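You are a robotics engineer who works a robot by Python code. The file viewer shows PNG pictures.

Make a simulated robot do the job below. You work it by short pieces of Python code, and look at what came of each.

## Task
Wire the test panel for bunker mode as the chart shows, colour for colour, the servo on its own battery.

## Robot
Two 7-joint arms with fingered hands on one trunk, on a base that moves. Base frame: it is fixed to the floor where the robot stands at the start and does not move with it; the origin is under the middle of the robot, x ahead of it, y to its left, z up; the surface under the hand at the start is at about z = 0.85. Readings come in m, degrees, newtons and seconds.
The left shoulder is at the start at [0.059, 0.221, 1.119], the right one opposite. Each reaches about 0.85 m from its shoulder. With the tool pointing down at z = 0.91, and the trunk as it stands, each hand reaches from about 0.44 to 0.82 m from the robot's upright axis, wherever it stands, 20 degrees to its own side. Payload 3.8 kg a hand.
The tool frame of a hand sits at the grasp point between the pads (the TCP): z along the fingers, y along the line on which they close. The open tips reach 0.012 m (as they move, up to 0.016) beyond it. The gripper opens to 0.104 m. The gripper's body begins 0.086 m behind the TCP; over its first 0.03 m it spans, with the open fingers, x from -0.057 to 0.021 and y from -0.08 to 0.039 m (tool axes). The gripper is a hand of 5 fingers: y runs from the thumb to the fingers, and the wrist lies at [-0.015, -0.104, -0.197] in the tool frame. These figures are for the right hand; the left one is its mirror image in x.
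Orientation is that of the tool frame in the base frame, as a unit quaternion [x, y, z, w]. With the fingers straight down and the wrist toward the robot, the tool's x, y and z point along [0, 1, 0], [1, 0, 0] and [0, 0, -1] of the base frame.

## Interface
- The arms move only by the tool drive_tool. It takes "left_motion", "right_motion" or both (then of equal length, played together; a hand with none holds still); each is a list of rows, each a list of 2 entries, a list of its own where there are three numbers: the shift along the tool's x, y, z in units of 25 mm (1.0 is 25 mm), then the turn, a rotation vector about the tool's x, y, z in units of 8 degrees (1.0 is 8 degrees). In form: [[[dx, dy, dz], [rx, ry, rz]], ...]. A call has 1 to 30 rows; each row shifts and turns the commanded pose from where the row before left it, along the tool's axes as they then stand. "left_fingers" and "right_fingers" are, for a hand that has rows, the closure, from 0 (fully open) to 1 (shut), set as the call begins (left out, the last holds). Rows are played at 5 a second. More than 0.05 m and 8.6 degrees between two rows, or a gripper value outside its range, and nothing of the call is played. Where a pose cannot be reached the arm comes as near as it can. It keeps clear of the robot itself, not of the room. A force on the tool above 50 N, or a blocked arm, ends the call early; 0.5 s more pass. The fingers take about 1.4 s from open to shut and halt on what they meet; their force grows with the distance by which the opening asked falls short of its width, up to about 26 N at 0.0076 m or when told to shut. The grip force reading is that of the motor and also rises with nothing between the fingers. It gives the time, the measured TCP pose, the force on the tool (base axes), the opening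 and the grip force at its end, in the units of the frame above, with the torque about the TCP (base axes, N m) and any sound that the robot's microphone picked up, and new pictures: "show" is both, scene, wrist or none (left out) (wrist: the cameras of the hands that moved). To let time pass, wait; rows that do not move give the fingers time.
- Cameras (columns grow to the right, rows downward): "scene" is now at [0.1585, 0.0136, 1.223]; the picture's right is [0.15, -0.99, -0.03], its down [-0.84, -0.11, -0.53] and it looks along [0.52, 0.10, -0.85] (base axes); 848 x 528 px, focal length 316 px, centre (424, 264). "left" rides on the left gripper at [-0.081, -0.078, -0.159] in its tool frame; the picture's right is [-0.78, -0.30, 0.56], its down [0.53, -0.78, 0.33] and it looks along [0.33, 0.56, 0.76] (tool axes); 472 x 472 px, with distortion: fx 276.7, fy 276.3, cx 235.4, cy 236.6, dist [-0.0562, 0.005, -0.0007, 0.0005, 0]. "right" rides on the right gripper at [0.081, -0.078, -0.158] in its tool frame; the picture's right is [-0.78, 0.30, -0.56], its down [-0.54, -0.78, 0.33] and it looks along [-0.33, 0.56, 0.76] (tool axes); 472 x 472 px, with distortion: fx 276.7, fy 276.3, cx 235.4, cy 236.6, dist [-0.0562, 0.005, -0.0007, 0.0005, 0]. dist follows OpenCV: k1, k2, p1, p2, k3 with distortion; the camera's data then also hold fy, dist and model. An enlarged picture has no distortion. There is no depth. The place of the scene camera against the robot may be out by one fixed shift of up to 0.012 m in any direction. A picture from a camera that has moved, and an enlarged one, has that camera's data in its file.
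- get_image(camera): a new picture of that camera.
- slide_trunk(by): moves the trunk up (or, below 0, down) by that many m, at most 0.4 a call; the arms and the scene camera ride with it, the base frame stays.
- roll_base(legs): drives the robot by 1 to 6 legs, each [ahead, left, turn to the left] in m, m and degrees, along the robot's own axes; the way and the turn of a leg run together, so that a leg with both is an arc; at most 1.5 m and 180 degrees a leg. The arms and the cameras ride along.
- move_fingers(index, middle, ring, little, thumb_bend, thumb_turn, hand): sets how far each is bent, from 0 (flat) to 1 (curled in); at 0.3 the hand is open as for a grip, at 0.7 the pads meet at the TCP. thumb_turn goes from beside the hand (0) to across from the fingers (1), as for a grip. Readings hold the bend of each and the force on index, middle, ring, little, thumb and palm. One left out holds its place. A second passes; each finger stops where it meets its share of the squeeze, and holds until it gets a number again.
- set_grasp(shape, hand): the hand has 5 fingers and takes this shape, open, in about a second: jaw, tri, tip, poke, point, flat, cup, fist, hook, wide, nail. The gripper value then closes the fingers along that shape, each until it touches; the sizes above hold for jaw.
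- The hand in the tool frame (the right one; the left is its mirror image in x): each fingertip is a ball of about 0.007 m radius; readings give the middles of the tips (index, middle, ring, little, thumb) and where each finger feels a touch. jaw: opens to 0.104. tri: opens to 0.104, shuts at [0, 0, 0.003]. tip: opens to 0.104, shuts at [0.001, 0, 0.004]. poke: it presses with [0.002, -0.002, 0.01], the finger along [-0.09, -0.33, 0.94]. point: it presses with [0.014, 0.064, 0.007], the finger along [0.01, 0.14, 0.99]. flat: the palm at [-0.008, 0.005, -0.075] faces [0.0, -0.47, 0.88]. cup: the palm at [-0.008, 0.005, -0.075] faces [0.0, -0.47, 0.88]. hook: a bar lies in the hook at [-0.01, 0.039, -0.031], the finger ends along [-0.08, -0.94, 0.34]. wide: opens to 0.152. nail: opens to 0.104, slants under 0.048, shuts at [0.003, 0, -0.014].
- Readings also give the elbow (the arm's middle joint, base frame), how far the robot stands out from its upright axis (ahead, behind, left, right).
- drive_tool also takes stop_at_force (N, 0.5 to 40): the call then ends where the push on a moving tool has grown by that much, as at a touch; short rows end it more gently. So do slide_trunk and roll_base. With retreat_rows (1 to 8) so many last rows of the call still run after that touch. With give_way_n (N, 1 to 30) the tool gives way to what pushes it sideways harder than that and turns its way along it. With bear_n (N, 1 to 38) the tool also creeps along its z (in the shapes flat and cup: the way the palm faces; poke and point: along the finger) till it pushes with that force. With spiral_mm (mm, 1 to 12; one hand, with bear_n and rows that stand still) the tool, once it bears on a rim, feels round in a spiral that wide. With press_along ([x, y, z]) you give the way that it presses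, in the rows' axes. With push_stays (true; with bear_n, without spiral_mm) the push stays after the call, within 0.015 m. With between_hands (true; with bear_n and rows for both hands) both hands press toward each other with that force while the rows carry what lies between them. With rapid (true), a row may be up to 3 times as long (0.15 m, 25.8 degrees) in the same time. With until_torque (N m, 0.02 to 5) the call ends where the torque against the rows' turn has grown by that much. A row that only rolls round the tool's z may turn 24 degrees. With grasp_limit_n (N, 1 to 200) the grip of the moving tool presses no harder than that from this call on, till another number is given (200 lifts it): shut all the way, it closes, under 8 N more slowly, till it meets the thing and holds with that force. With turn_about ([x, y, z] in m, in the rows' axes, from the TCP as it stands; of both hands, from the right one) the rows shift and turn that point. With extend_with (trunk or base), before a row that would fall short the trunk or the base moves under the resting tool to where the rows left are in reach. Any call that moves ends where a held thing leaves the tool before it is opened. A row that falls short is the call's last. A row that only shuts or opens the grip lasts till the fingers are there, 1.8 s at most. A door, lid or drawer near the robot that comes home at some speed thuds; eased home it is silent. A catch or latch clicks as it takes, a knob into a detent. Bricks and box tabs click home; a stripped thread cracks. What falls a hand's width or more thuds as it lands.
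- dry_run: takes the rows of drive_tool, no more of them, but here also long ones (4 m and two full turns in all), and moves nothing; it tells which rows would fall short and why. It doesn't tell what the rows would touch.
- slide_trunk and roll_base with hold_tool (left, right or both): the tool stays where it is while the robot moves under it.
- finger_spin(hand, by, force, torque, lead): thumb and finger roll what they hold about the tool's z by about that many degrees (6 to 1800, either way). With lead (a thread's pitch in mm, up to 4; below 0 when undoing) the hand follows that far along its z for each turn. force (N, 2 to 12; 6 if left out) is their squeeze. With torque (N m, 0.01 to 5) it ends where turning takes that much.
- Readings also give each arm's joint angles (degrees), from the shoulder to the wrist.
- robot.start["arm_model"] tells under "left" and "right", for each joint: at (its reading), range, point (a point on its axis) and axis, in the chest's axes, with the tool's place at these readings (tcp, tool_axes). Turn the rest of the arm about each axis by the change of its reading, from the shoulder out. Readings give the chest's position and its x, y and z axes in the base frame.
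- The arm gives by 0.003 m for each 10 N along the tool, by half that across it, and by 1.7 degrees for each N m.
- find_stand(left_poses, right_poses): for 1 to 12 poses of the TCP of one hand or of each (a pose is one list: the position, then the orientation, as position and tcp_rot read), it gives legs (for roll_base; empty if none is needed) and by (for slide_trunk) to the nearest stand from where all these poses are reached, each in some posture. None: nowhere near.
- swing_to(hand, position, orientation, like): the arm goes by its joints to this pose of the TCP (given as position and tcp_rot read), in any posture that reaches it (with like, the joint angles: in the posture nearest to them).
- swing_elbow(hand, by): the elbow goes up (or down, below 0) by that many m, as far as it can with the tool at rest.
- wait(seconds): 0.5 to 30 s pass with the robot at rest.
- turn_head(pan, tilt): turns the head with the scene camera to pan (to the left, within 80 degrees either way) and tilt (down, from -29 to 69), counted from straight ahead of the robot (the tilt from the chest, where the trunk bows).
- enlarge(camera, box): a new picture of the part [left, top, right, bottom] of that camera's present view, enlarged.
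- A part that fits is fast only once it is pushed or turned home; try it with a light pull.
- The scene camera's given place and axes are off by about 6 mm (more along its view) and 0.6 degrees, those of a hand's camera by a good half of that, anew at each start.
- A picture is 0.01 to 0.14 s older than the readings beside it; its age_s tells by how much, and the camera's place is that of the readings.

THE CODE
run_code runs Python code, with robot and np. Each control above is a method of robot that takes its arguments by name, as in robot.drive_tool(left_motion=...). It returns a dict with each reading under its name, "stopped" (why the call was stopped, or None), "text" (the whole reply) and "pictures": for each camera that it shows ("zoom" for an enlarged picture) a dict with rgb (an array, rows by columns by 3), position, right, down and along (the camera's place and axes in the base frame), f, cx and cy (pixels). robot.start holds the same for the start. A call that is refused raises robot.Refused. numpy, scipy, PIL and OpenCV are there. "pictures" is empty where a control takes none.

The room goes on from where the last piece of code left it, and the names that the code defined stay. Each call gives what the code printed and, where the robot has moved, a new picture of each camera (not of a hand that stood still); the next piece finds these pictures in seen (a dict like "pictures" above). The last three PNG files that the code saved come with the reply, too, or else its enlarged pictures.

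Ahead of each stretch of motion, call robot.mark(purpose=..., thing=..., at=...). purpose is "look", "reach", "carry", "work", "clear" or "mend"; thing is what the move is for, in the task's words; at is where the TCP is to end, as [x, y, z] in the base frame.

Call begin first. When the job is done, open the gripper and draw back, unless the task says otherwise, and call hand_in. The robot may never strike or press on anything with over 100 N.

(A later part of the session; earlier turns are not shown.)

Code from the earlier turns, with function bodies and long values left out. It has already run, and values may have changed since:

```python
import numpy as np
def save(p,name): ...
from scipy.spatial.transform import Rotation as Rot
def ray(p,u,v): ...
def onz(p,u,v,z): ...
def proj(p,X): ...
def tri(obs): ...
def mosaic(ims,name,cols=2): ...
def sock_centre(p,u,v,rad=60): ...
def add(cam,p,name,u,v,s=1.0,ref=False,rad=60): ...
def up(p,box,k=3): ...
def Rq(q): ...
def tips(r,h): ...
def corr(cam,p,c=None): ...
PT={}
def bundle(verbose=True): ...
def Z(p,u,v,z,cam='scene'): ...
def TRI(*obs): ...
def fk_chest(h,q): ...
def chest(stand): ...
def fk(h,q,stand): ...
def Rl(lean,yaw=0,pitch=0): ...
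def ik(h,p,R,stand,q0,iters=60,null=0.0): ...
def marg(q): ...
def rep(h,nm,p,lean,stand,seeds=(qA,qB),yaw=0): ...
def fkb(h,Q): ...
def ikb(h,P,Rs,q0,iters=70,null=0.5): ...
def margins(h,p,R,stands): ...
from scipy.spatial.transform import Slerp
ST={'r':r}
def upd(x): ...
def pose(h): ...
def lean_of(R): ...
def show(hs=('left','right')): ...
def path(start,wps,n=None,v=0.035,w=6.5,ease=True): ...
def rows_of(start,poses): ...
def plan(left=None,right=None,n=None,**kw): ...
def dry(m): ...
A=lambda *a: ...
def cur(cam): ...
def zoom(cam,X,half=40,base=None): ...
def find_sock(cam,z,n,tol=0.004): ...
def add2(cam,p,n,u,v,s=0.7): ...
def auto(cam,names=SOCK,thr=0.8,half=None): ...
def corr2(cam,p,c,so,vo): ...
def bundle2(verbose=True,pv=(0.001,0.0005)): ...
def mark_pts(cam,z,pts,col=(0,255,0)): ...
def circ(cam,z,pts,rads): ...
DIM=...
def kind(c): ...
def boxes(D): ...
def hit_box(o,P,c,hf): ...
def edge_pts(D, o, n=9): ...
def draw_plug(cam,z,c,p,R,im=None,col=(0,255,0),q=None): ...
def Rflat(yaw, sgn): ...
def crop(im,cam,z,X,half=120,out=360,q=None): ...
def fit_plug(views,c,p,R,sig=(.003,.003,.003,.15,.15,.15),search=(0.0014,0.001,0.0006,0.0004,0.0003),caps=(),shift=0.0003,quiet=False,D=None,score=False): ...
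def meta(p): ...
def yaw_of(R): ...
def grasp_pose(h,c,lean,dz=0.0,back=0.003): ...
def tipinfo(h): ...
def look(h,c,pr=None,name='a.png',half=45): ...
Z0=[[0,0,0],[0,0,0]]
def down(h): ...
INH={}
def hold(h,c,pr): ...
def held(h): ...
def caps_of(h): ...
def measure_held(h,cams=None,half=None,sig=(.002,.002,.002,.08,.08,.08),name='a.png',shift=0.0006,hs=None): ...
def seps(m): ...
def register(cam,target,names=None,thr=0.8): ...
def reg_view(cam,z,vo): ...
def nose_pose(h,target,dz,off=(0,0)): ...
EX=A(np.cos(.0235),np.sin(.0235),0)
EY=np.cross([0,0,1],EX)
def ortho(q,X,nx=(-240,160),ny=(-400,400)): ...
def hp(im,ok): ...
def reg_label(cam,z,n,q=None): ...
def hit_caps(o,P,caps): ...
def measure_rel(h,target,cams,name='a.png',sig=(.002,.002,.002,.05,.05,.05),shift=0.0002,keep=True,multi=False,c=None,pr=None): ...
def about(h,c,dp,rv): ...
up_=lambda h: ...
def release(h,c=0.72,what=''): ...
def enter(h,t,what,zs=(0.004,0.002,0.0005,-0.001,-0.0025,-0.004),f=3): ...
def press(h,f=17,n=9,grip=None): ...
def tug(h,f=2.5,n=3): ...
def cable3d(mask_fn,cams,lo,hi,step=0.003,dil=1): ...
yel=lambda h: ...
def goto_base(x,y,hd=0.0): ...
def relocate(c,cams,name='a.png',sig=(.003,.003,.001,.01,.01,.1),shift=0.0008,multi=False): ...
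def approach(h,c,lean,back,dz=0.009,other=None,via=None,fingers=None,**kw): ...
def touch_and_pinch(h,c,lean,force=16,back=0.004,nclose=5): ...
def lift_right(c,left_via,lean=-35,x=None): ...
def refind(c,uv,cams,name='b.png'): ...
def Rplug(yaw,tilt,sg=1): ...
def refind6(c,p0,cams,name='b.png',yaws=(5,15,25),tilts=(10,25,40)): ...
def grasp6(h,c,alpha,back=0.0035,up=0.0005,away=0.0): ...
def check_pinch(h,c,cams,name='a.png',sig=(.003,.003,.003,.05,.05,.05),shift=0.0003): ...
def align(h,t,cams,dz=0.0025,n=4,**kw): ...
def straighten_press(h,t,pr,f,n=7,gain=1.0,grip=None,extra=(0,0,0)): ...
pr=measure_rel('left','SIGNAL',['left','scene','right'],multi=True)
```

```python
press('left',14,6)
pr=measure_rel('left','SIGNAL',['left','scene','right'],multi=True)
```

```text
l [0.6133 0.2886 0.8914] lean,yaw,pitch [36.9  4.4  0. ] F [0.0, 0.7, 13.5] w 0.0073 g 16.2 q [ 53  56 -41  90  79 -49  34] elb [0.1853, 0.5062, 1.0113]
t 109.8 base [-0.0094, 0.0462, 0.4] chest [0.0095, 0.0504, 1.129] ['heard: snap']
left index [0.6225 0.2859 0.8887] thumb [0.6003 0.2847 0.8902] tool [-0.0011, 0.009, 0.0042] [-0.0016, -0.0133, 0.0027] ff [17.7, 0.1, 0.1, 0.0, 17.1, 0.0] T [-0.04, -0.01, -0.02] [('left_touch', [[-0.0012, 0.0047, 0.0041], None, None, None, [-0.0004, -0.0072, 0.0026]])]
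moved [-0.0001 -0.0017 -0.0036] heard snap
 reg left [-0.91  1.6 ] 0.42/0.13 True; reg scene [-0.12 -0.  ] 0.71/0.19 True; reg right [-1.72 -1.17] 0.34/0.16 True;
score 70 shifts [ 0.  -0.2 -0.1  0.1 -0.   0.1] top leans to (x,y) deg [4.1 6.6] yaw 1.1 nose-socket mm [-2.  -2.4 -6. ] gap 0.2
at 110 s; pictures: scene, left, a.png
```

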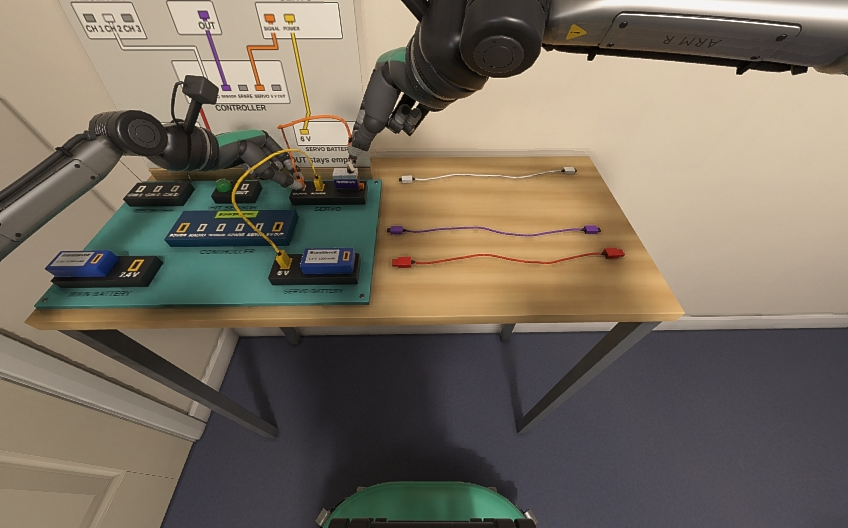

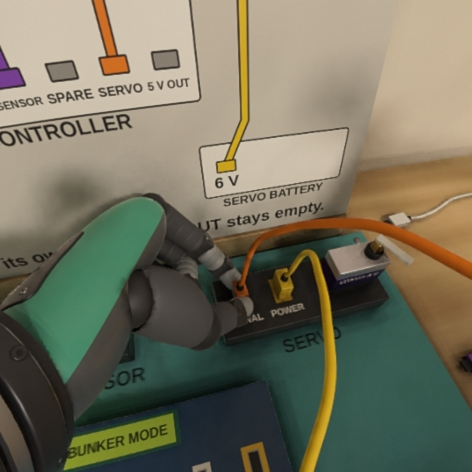

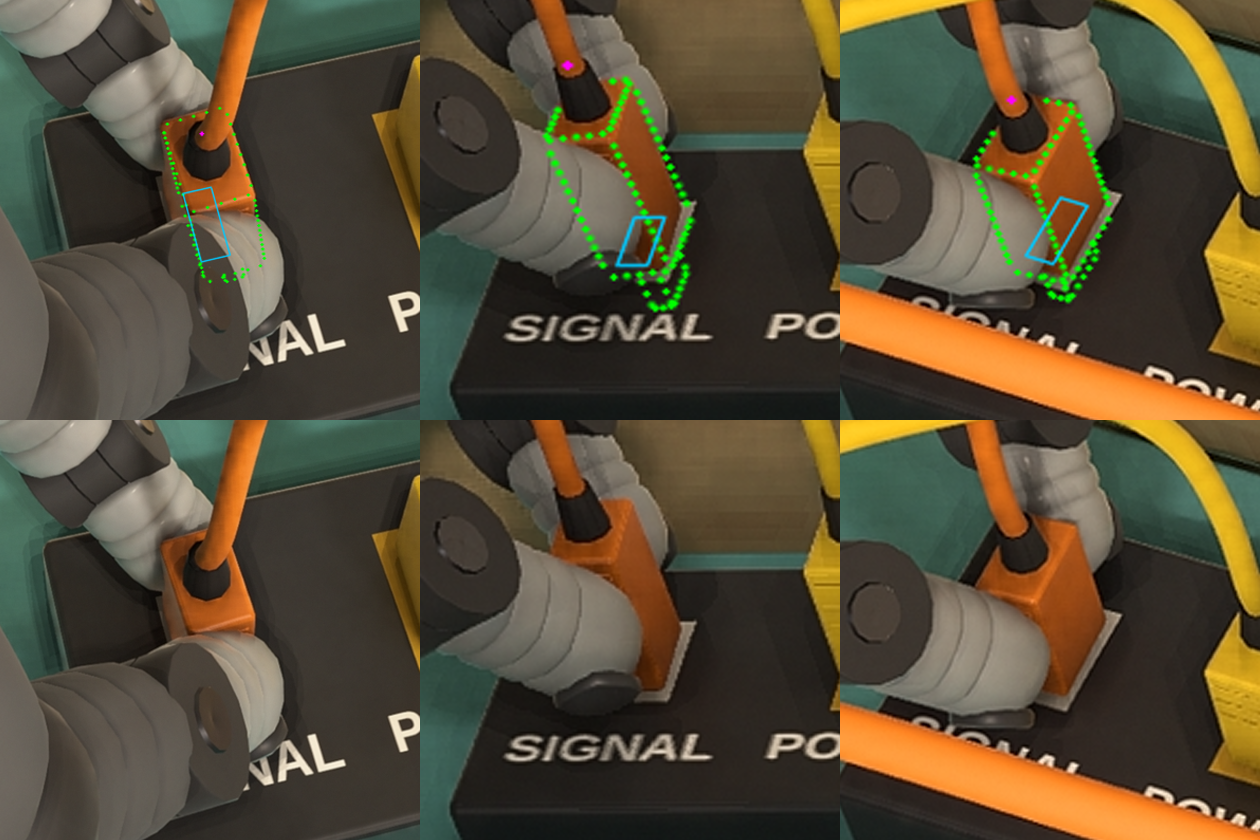

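```python
def tug(h,f=3,steps=(0.0008,0.0016,0.0024,0.0032,0.004)):
    p,R=pose(h); rows=rows_of((p,R),[(p+A(0,0,s),R) for s in steps])
    upd(robot.drive_tool(**{h+'_motion':rows},stop_at_force=f)); r=ST['r']; print('tug F',r[h+'_ft_force'],'moved',pose(h)[0]-p,'heard',r.get('heard')); return r
r=tug('left')
Rv=np.stack([A(0,0,-1),EX,np.cross(A(0,0,-1),EX)],1)
def seated(t,c,cams,h=None,name='a.png'): return measure_rel(h,t,cams,name,c=c,pr=(PT[t]+A(0,0,0.0102),Rv),keep=False,sig=(.0007,.0007,.002,.03,.03,.03),multi=True)
pr=seated('SIGNAL','OL',['left','scene','right'],'left')
```

```text
STOPPED: stopped in row 2 (left hand): the force on the tool changed by as much as was asked; the commanded pose now lies on the row's line, as far along as the tool got
tug F [-0.4, -1.0, 2.8] moved [0.0017 0.0011 0.001 ] heard None
 reg left [-0.77  0.98] 0.41/0.13 True; reg scene [0.12 0.  ] 0.71/0.20 True; reg right [-1.73 -1.04] 0.33/0.16 True;
score 80 shifts [-0.1 -0.1 -0.1  0.   0.1  0.1] top leans to (x,y) deg [-0.7  1.2] yaw 1.4 nose-socket mm [ 0.1 -0.2 -6.1] gap 0.1
at 111 s; pictures: scene, a.png
```

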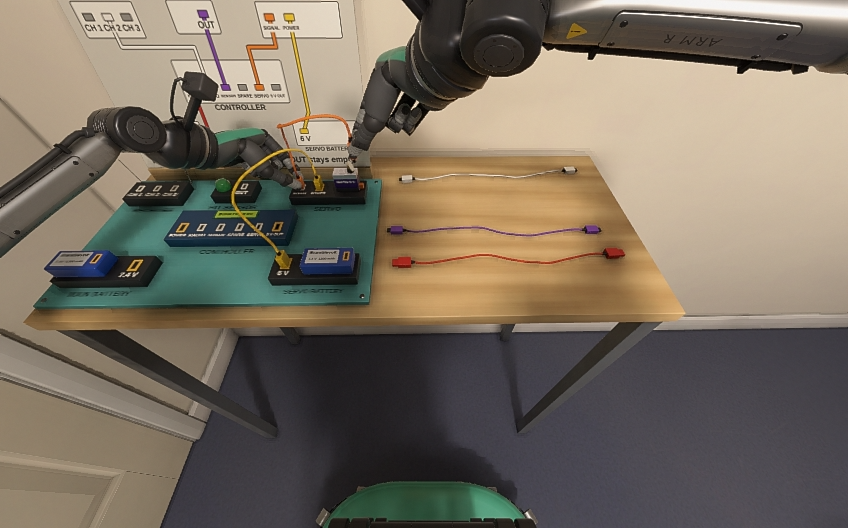

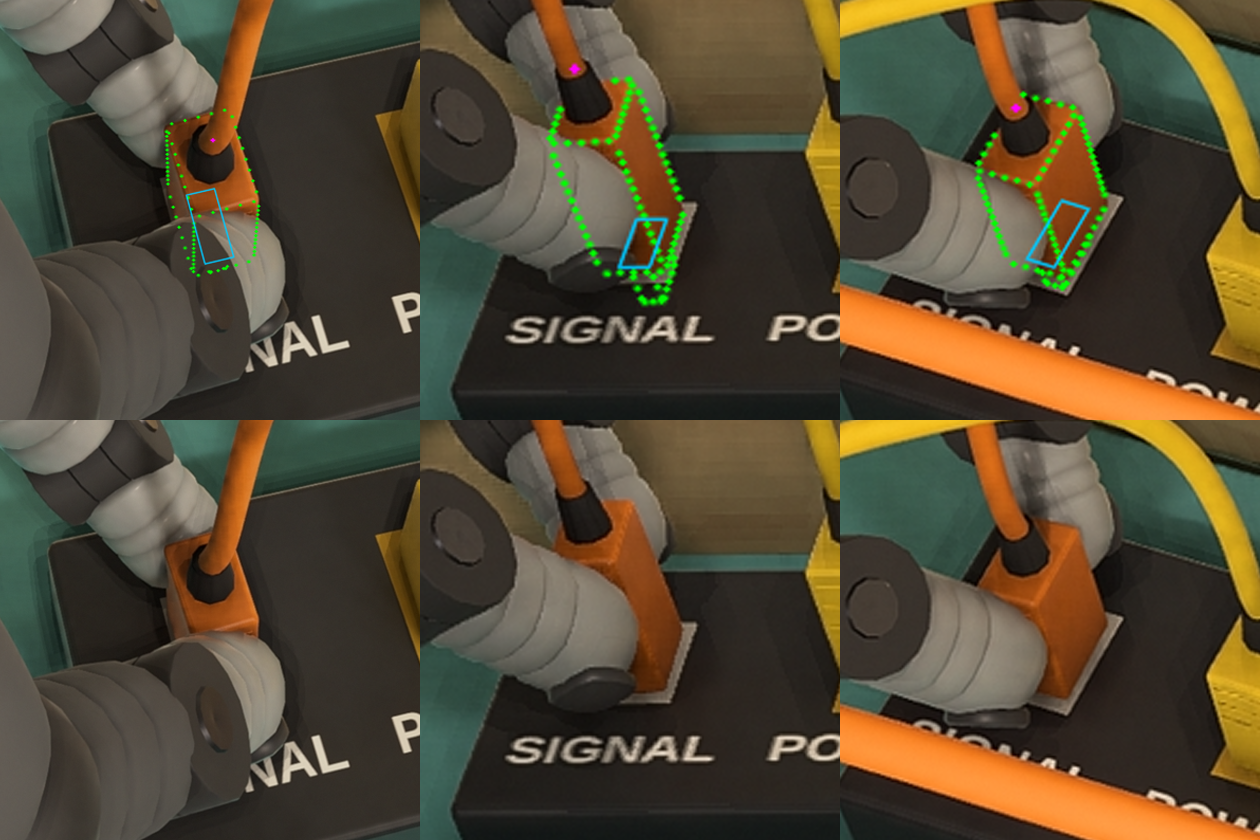

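```python
def tug(h,d=0.002):
    p,R=pose(h); rows=rows_of((p,R),[(p+A(0,0,d/2),R),(p+A(0,0,d),R)])+[Z0]*2
    upd(robot.drive_tool(**{h+'_motion':rows})); r=ST['r']; print('tug F',r[h+'_ft_force'],r.get(h+'_mean force'),'moved',pose(h)[0]-p,'heard',r.get('heard')); return r.get(h+'_mean force',r[h+'_ft_force'])[2]
f=tug('left')
pr=seated('SIGNAL','OL',['left','scene','right'],'left')
```

```text
tug F [-0.5, 0.1, 1.3] [-0.06, 0.63, 1.78] moved [-0.001  -0.0006  0.0001] heard None
 reg left [-0.78  1.23] 0.42/0.13 True; reg scene [-0.12 -0.  ] 0.70/0.20 True; reg right [-1.92  1.83] 0.32/0.16 True;
score 74 shifts [-0. -0. -0.  0.  0.  0.] top leans to (x,y) deg [-1.1 -0.7] yaw 0.4 nose-socket mm [ 0.3 -0.  -6.2] gap -0.0
at 112 s; pictures: scene, a.png
```

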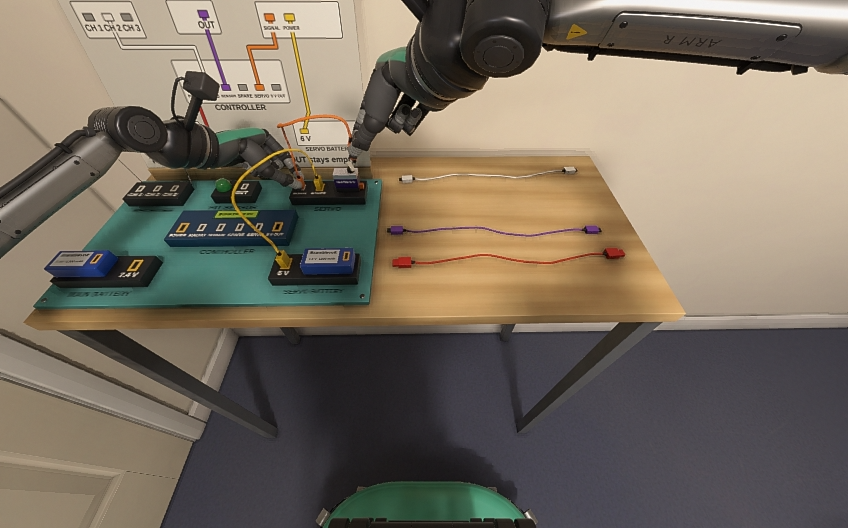

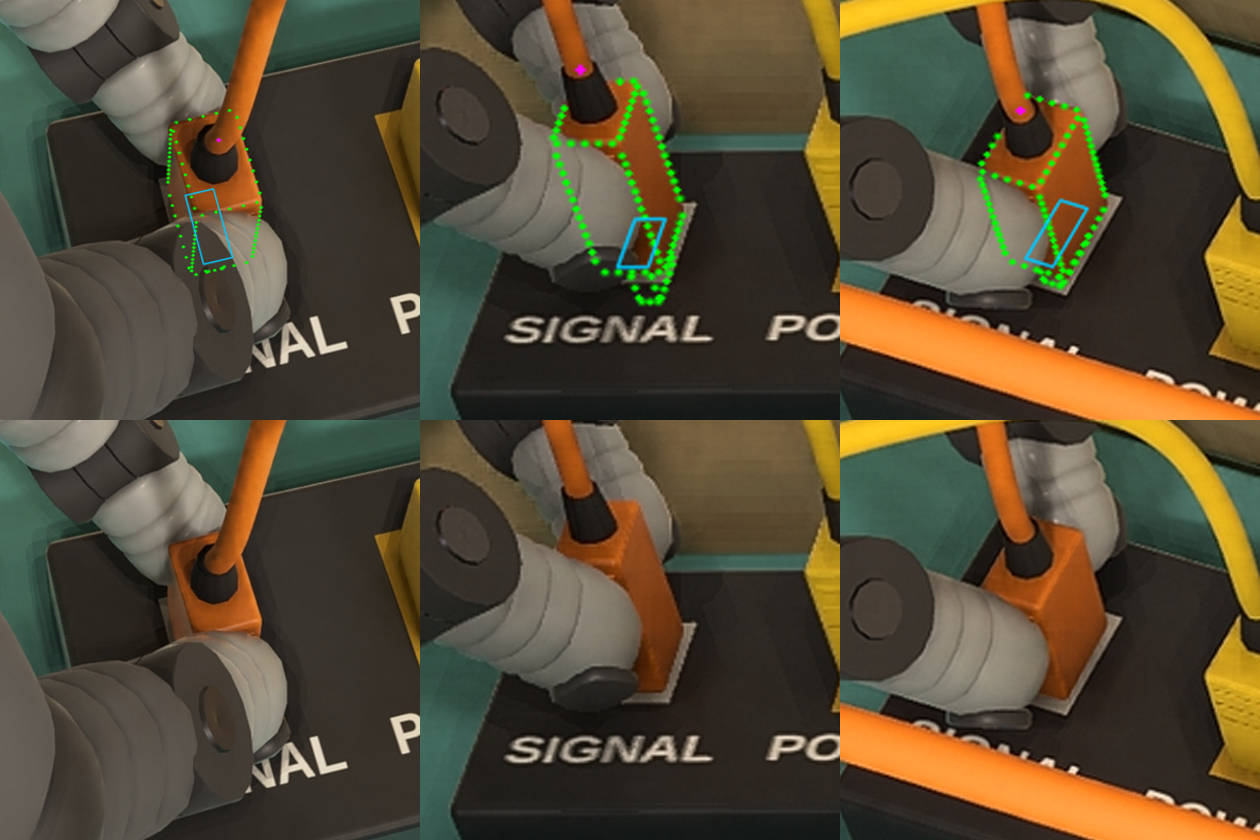

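```python
f=tug('left',0.003)
pr=seated('SIGNAL','OL',['left','scene','right'],'left')
```

```text
tug F [-1.5, -0.1, -2.6] [-0.38, 0.18, -2.55] moved [-0.0013 -0.001   0.003 ] heard None
 reg left [-0.14  0.75] 0.43/0.14 True; reg scene [-0.12 -0.13] 0.71/0.20 True; reg right [-1.92  1.83] 0.31/0.16 True;
score 57 shifts [-0.   0.  -0.   0.   0.1  0. ] top leans to (x,y) deg [-1.4 -1.8] yaw -1.8 nose-socket mm [ 0.2  0.1 -6.2] gap -0.0
at 113 s; pictures: scene, a.png
```

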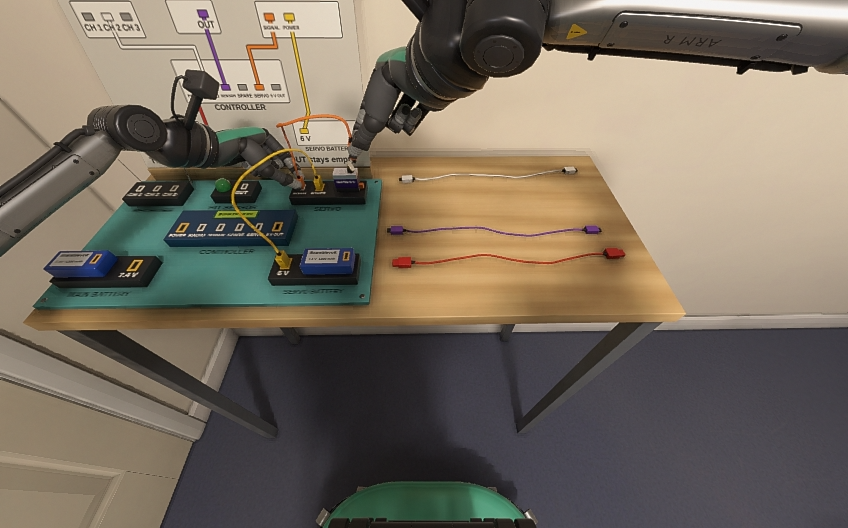

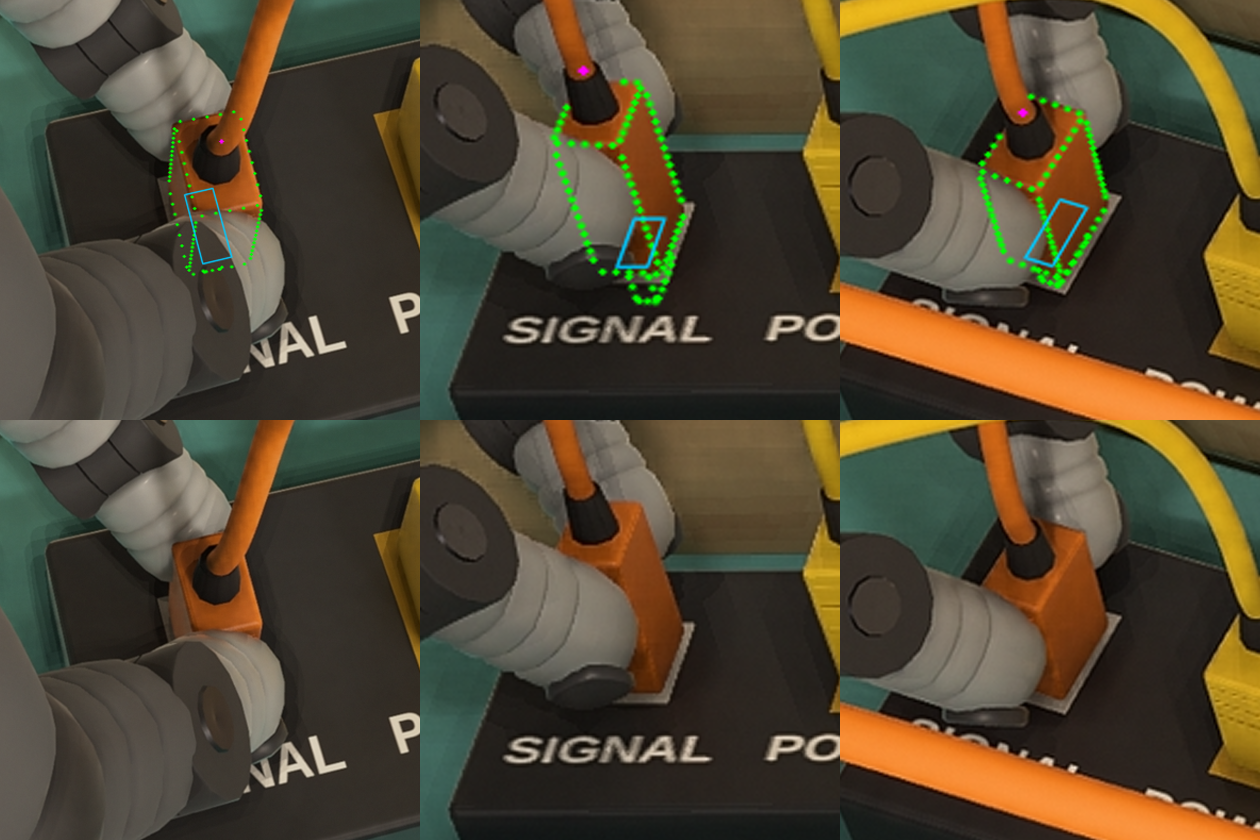

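```python
release('left',0.74,'orange plug in servo SIGNAL')
p,R=pose('left'); pr_,Rr=pose('right'); g=nose_pose('right','SERVO',0.008); print(lean_of(g[1]))
robot.mark(purpose='carry',thing='orange plug to controller SERVO',at=g[0].tolist())
m=plan(left=[(p-R[:,2]*0.035+A(0,0.012,0),R),(A(0.585,0.41,0.975),Rl(38,1.5)),(A(0.55,0.50,0.99),Rl(38,1.5))],
       right=[(pr_+A(0,0.01,0),Rr),(A(0.505,0.24,1.035),g[1]),(A(0.51,0.365,1.02),g[1]),(A(0.51,0.385,0.96),g[1])],n=17); d=dry(m)
if 'every row' in d['text'] and ST['r']['left_gripper_width']>0.018:
    upd(robot.drive_tool(**m)); show(); tipinfo('right')
```

```text
l [0.6148 0.2886 0.8963] lean,yaw,pitch [36.5  4.3  0.5] F [-0.7, -0.6, 0.6] w 0.0275 g 0.1 q [ 54  56 -41  90  79 -50  35] elb [0.1917, 0.5083, 1.0073]
t 114.6 base [-0.0094, 0.0462, 0.4] chest [0.0115, 0.0507, 1.1297] []
[-36.9  -1.8  -0.5]
17 rows: every row is in reach
left fingertips at the last pose, as now bent (base frame): [[0.571, 0.498, 0.987], [0.545, 0.536, 1.023], [0.541, 0.554, 1.019], [0.54, 0.568, 1.017], [0.528, 0.498, 0.988]]
right fingertips at the last pose, as now bent (base frame): [[0.52, 0.388, 0.958], [0.506, 0.344, 1.003], [0.503, 0.326, 0.998], [0.502, 0.314, 0.994], [0.497, 0.388, 0.958]]
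l [0.5502 0.4998 0.9895] lean,yaw,pitch [37.8  1.6  0.4] F [-0.4, -0.6, -0.1] w 0.0275 g 0.0 q [ 52  74 -25  74 111 -69   3] elb [0.1336, 0.5467, 1.0687]
r [0.5081 0.386  0.9618] lean,yaw,pitch [-36.8  -1.6  -0.2] F [0.0, 0.4, -0.4] w 0.0064 g 7.3 q [ 102  -16  -94   66 -129   54  -69] elb [0.3228, -0.0648, 1.1261]
t 118.5 base [-0.0094, 0.0462, 0.4] chest [0.0109, 0.0505, 1.1266] []
right index [0.5188 0.3884 0.9594] thumb [0.4957 0.3903 0.9608] tool [0.0007, 0.0106, 0.0036] [0.0026, -0.0125, 0.0031] ff [7.6, 0.0, 0.0, 0.0, 7.6, 0.1] T [-0.02, 0.0, -0.01] [('right_touch', [[0.0007, 0.0067, 0.0041], None, None, None, [0.0016, -0.007, 0.0024]])]
at 118 s; pictures: scene, right, left
```

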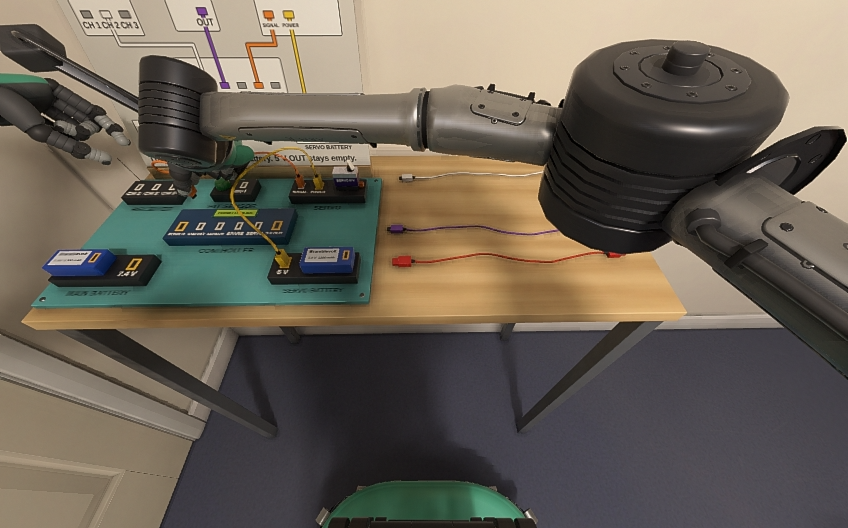

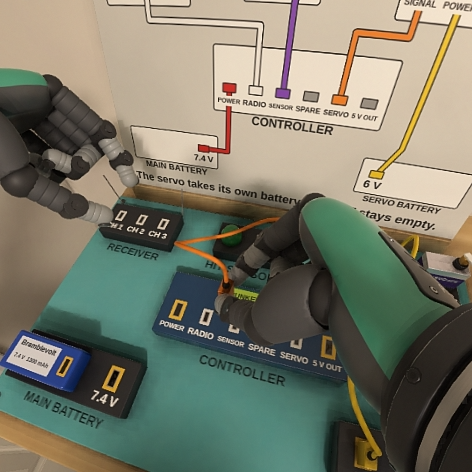

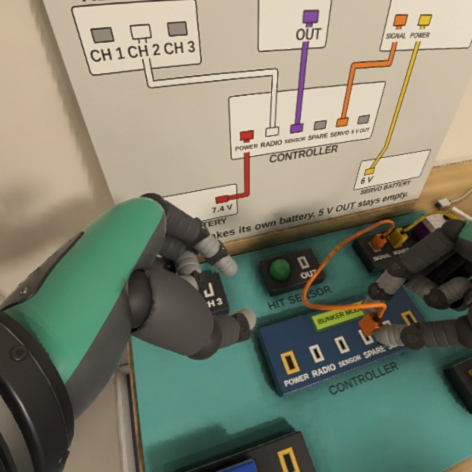

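```python
m=plan(right=[(A(0.511,0.378,0.925),g[1]),(g[0]+A(0,0.015,0.006),g[1]),g],v=0.015); d=dry(m)
if 'every row' in d['text']:
    upd(robot.drive_tool(**m)); show(['right']); tipinfo('right')
    pr=measure_rel('right','SERVO',['right','scene','left'],multi=True,sig=(.002,.002,.002,.12,.12,.12))
```

```text
9 rows: every row is in reach
right fingertips at the last pose, as now bent (base frame): [[0.525, 0.326, 0.905], [0.51, 0.281, 0.949], [0.508, 0.263, 0.945], [0.506, 0.251, 0.941], [0.502, 0.327, 0.906]]
r [0.5155 0.3228 0.9053] lean,yaw,pitch [-37.2  -2.1  -0.6] F [-0.3, 1.0, 0.6] w 0.0074 g 7.0 q [  93   -3  -94   80 -141   55  -65] elb [0.3389, -0.1257, 1.0847]
t 120.8 base [-0.0094, 0.0462, 0.4] chest [0.011, 0.0499, 1.1296] []
right index [0.525  0.3263 0.9037] thumb [0.5041 0.3255 0.9035] tool [0.002, 0.0094, 0.0037] [0.0008, -0.0115, 0.0027] ff [7.6, 0.0, 0.0, 0.1, 7.7, 0.0] T [-0.01, -0.02, 0.01] [('right_touch', [[0.0014, 0.006, 0.0041], None, None, None, [0.0013, -0.0066, 0.0026]])]
 reg right [1.47 1.16] 0.45/0.15 True; reg scene [ 0.   -0.12] 0.82/0.26 True; reg left [-1.16  1.47] 0.58/0.21 True;
score 61 shifts [ 0.   0.1 -0.  -0.1 -0.1  0. ] top leans to (x,y) deg [ 3.7 -0.7] yaw -3.6 nose-socket mm [1.3 0.8 4.2] gap 10.4
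at 121 s; pictures: scene, right, a.png
```

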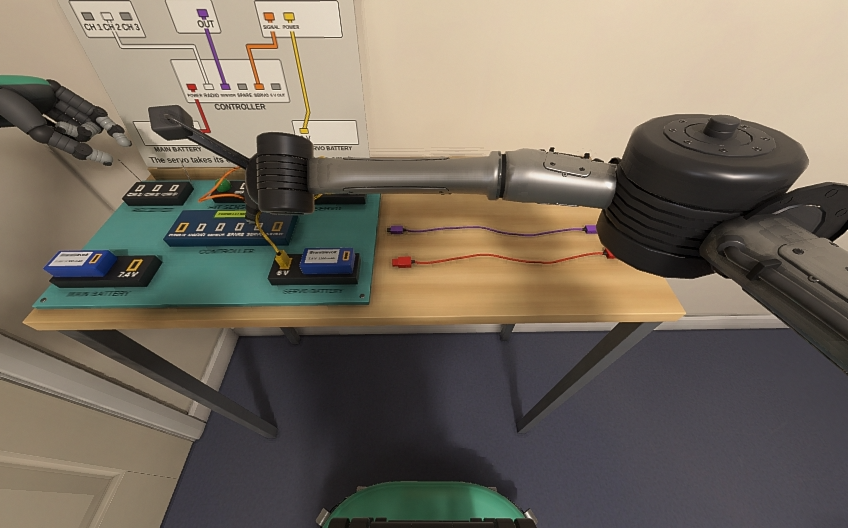

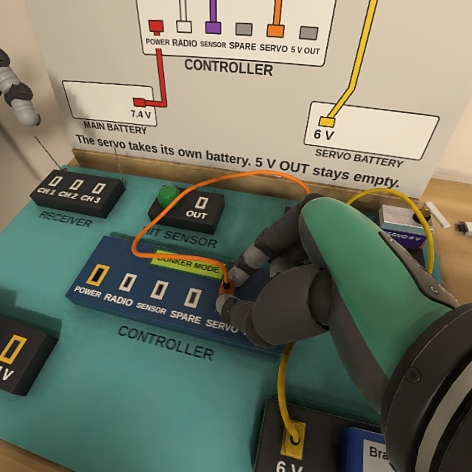

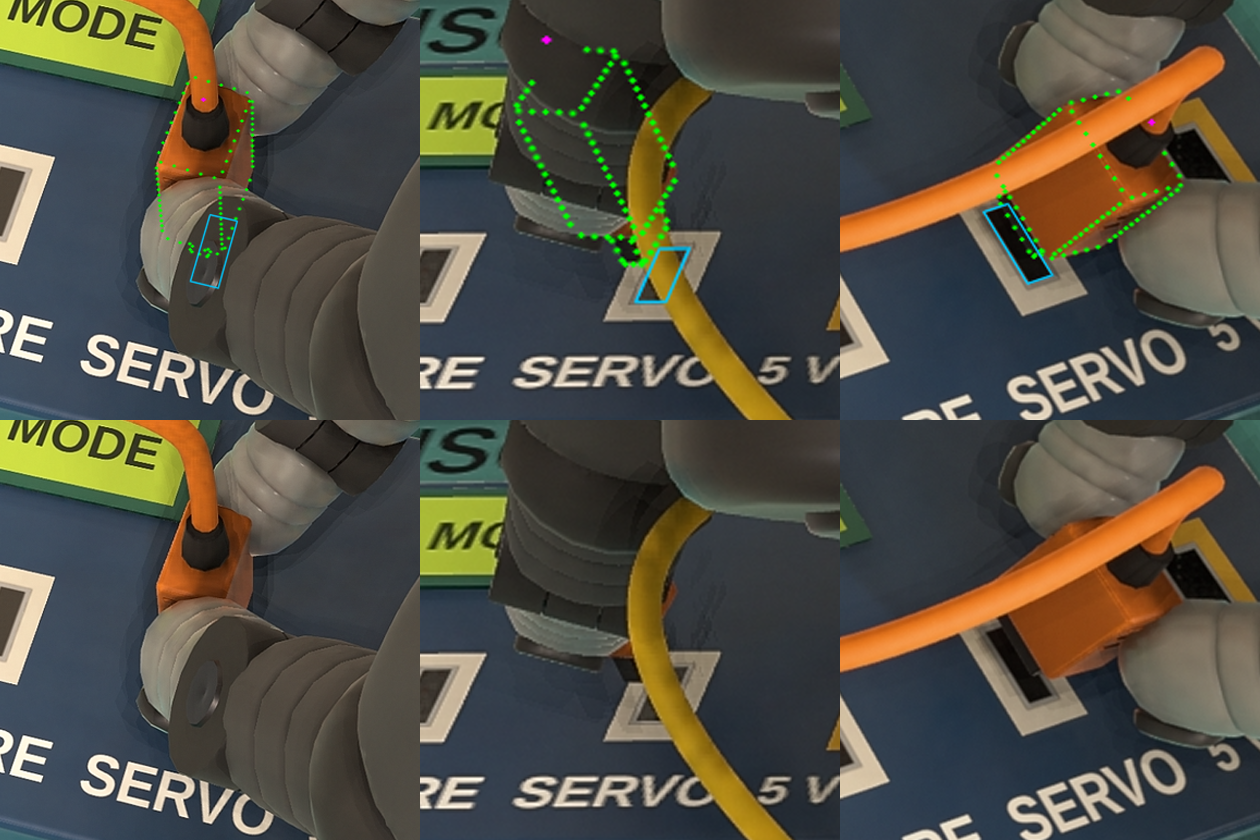

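```python
pr=align('right','SERVO',['right','scene','left'],dz=0.002,n=3); tipinfo('right')
```

```text
[-36.6   1.6  -4.4]
r [0.5125 0.3225 0.9056] lean,yaw,pitch [-36.7   1.7  -4.5] F [-0.5, 0.7, -0.3] w 0.0074 g 6.8 q [  93   -1  -96   82 -144   52  -66] elb [0.3393, -0.1321, 1.0841]
t 121.6 base [-0.0094, 0.0462, 0.4] chest [0.0109, 0.0499, 1.1297] []
err [-0.0006  0.0002  0.0023]
 reg right [-0.13  0.12] 0.43/0.14 True; reg scene [ 0.   -0.12] 0.79/0.26 True; reg left [0.95 2.15] 0.54/0.14 True;
score 56 shifts [-0.   0.1  0.  -0.  -0.  -0. ] top leans to (x,y) deg [-1.4  0.1] yaw 0.4 nose-socket mm [0.3 0.1 2.8] gap 9.0
right index [0.5219 0.3266 0.9046] thumb [0.5011 0.3244 0.903 ] tool [0.002, 0.0094, 0.0037] [0.0008, -0.0115, 0.0027] ff [7.7, 0.0, 0.1, 0.1, 7.7, 0.0] T [-0.04, 0.0, -0.03] [('right_touch', [[0.0012, 0.0055, 0.0043], None, None, None, [0.0008, -0.0065, 0.0027]])]
at 122 s; pictures: scene, right, a.png
```

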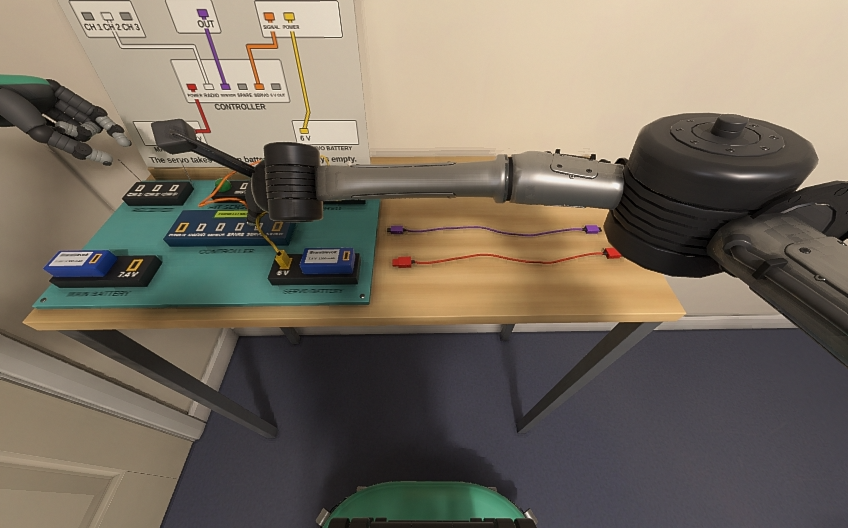

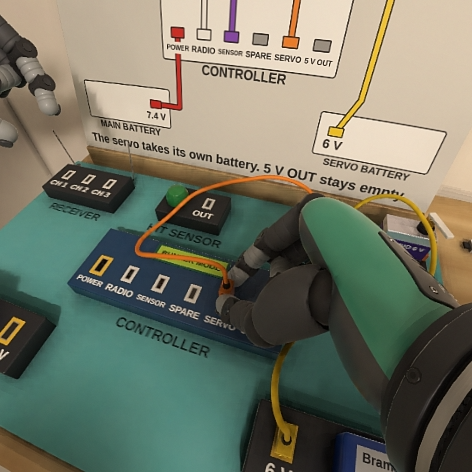

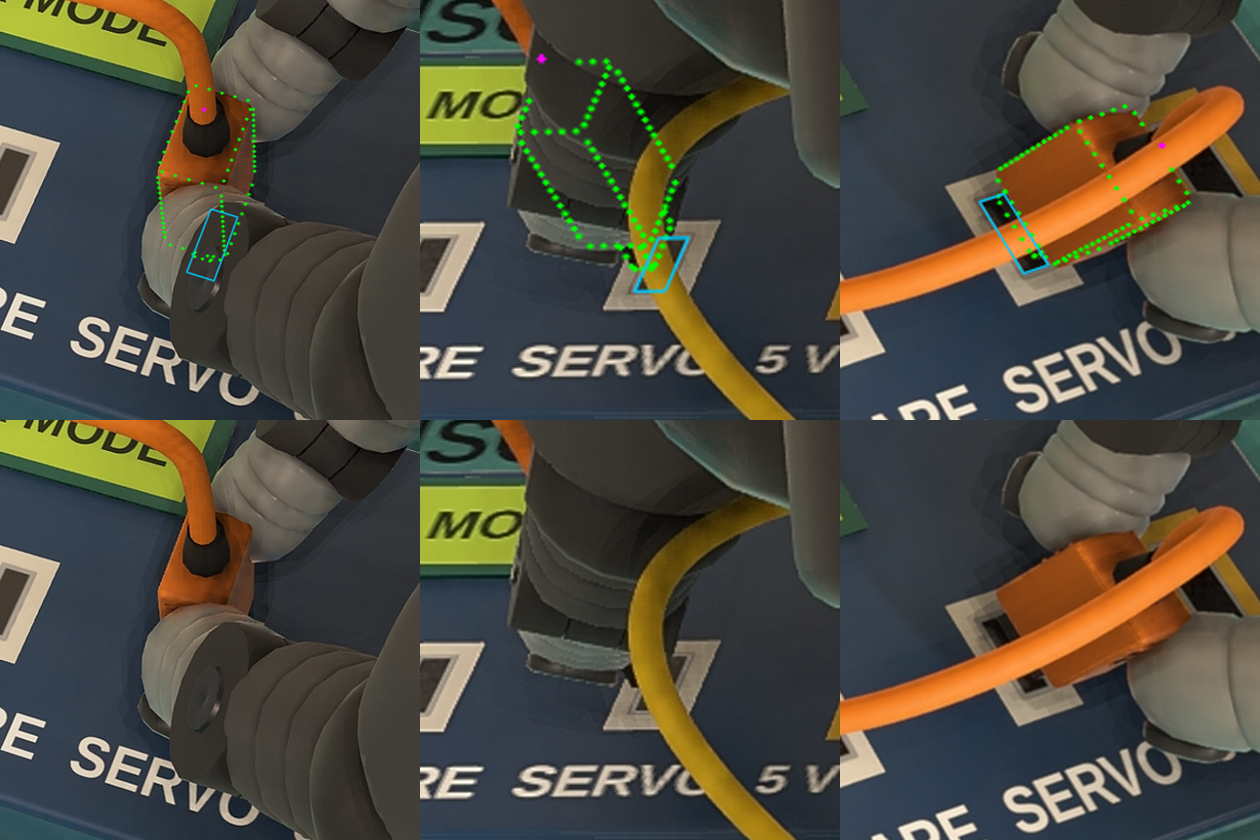

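```python
def enter(h,t,what,zs=(0.0015,0,-0.0015,-0.003,-0.0045),f=4):
    robot.mark(purpose='work',thing=what,at=nose_pose(h,t,-DIM[kind(INH[h][0])]['Ln'])[0].tolist())
    p,R=pose(h); g=nose_pose(h,t,0); c,a,B_=INH[h]; tip=a+B_[:,0]*(DIM[kind(c)]['L']/2+DIM[kind(c)]['Ln'])
    Rh=Slerp([0,1],Rot.from_matrix([R,g[1]]))(0.6).as_matrix()
    rows=rows_of((p,R),[(PT[t]+A(0,0,dz)-Rh@tip,Rh) for dz in zs])
    upd(robot.drive_tool(**{h+'_motion':rows},stop_at_force=f)); show([h]); tipinfo(h); print('moved',pose(h)[0]-p)
enter('right','SERVO','orange plug into controller SERVO')
pr=measure_rel('right','SERVO',['right','scene','left'],multi=True)
t=tips(ST['r'],'right'); print('pinch in plug frame',np.round(pr[1].T@((t[0]+t[4])/2-pr[0])*1000,1))
```

```text
r [0.512  0.3206 0.8993] lean,yaw,pitch [-36.9   1.7  -4. ] F [-0.1, -1.4, 4.8] w 0.0061 g 16.1 q [  92   -1  -96   82 -144   51  -66] elb [0.3373, -0.1342, 1.0809]
t 123.1 base [-0.0094, 0.0462, 0.4] chest [0.0105, 0.0496, 1.1297] []
right index [0.5214 0.3247 0.8982] thumb [0.5006 0.3225 0.8968] tool [0.002, 0.0094, 0.0037] [0.0008, -0.0115, 0.0027] ff [12.2, 0.0, 0.0, 0.0, 11.9, 0.0] T [0.0, -0.02, -0.03] [('right_touch', [[0.001, 0.0057, 0.004], None, None, None, [0.0014, -0.0073, 0.0029]])]
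moved [-0.0005 -0.0019 -0.0063]
 reg right [-0.37 -0.13] 0.40/0.15 True; reg scene [ 0.13 -0.12] 0.74/0.24 True; reg left [0.95 2.15] 0.50/0.16 True;
score 53 shifts [-0.1  0.   0.1  0.  -0.  -0.1] top leans to (x,y) deg [-0.6 -1.7] yaw 0.7 nose-socket mm [-0.7 -0.1 -1.3] gap 4.9
pinch in plug frame [-5.2 -0.6  4.8]
at 124 s; pictures: scene, right, a.png
```

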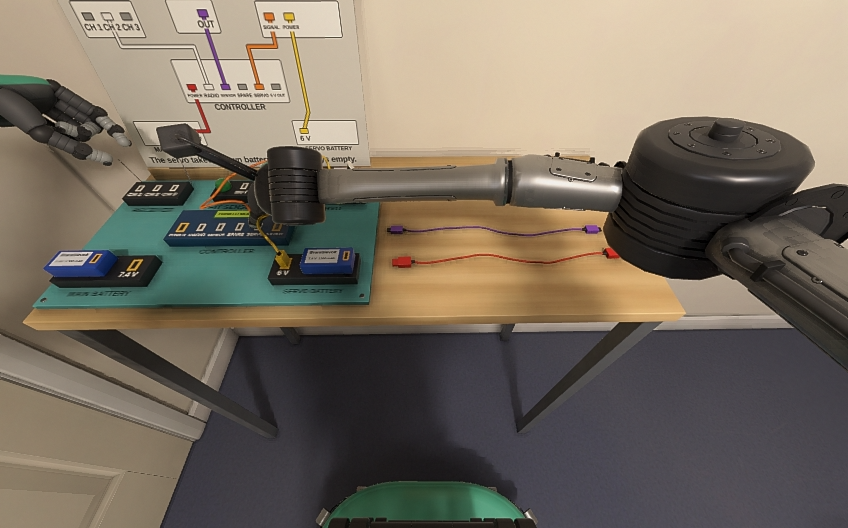

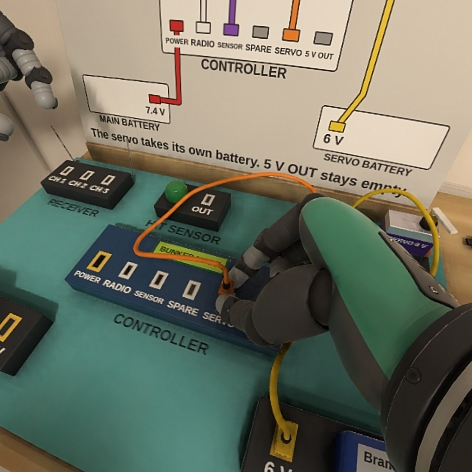

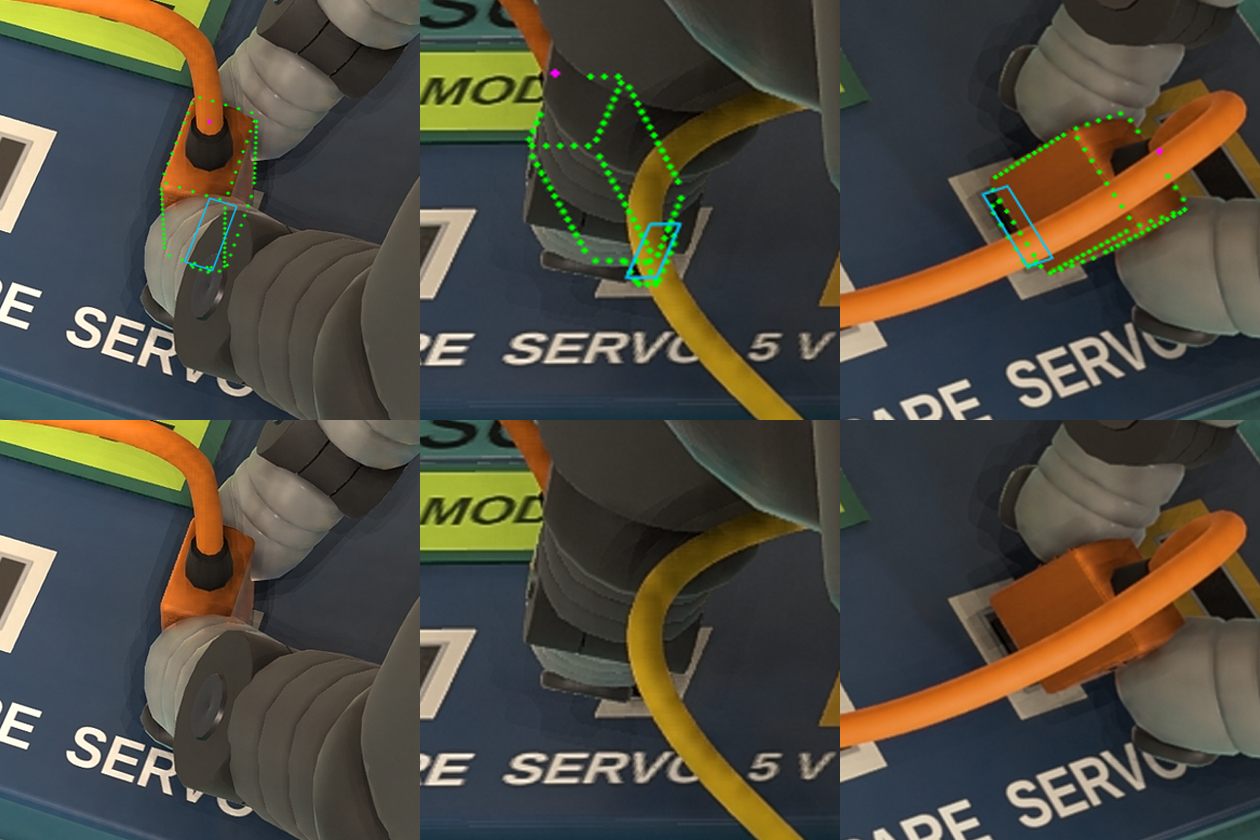

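```python
straighten_press('right','SERVO',pr,13,n=8)
pr=seated('SERVO','OR',['right','left'],'right')
```

```text
r [0.5127 0.3216 0.8932] lean,yaw,pitch [-36.8   0.8  -3.4] F [0.8, -1.0, 12.0] w 0.0064 g 16.3 q [  92   -2  -96   81 -144   52  -65] elb [0.3376, -0.1289, 1.0775]
t 125.3 base [-0.0094, 0.0462, 0.4] chest [0.0098, 0.0492, 1.1288] ['heard: snap']
right index [0.5219 0.3252 0.8906] thumb [0.5015 0.3249 0.8911] tool [0.0009, 0.0091, 0.0046] [0.0019, -0.0113, 0.0032] ff [18.5, 0.0, 0.0, 0.0, 18.1, 0.0] T [0.02, 0.02, 0.01] [('right_touch', [[0.0015, 0.006, 0.0041], None, None, None, [0.0017, -0.0072, 0.003]])]
moved [ 0.0007  0.001  -0.0061] heard snap
 reg right [1.48 0.91] 0.40/0.15 True; reg left [-0.74 -0.27] 0.52/0.18 True;
score 37 shifts [-0.   0.1 -0.  -0.1] top leans to (x,y) deg [-0.  -1.1] yaw -1.1 nose-socket mm [ 0.3 -0.2 -6.5] gap -0.3
at 125 s; pictures: scene, right, a.png
```

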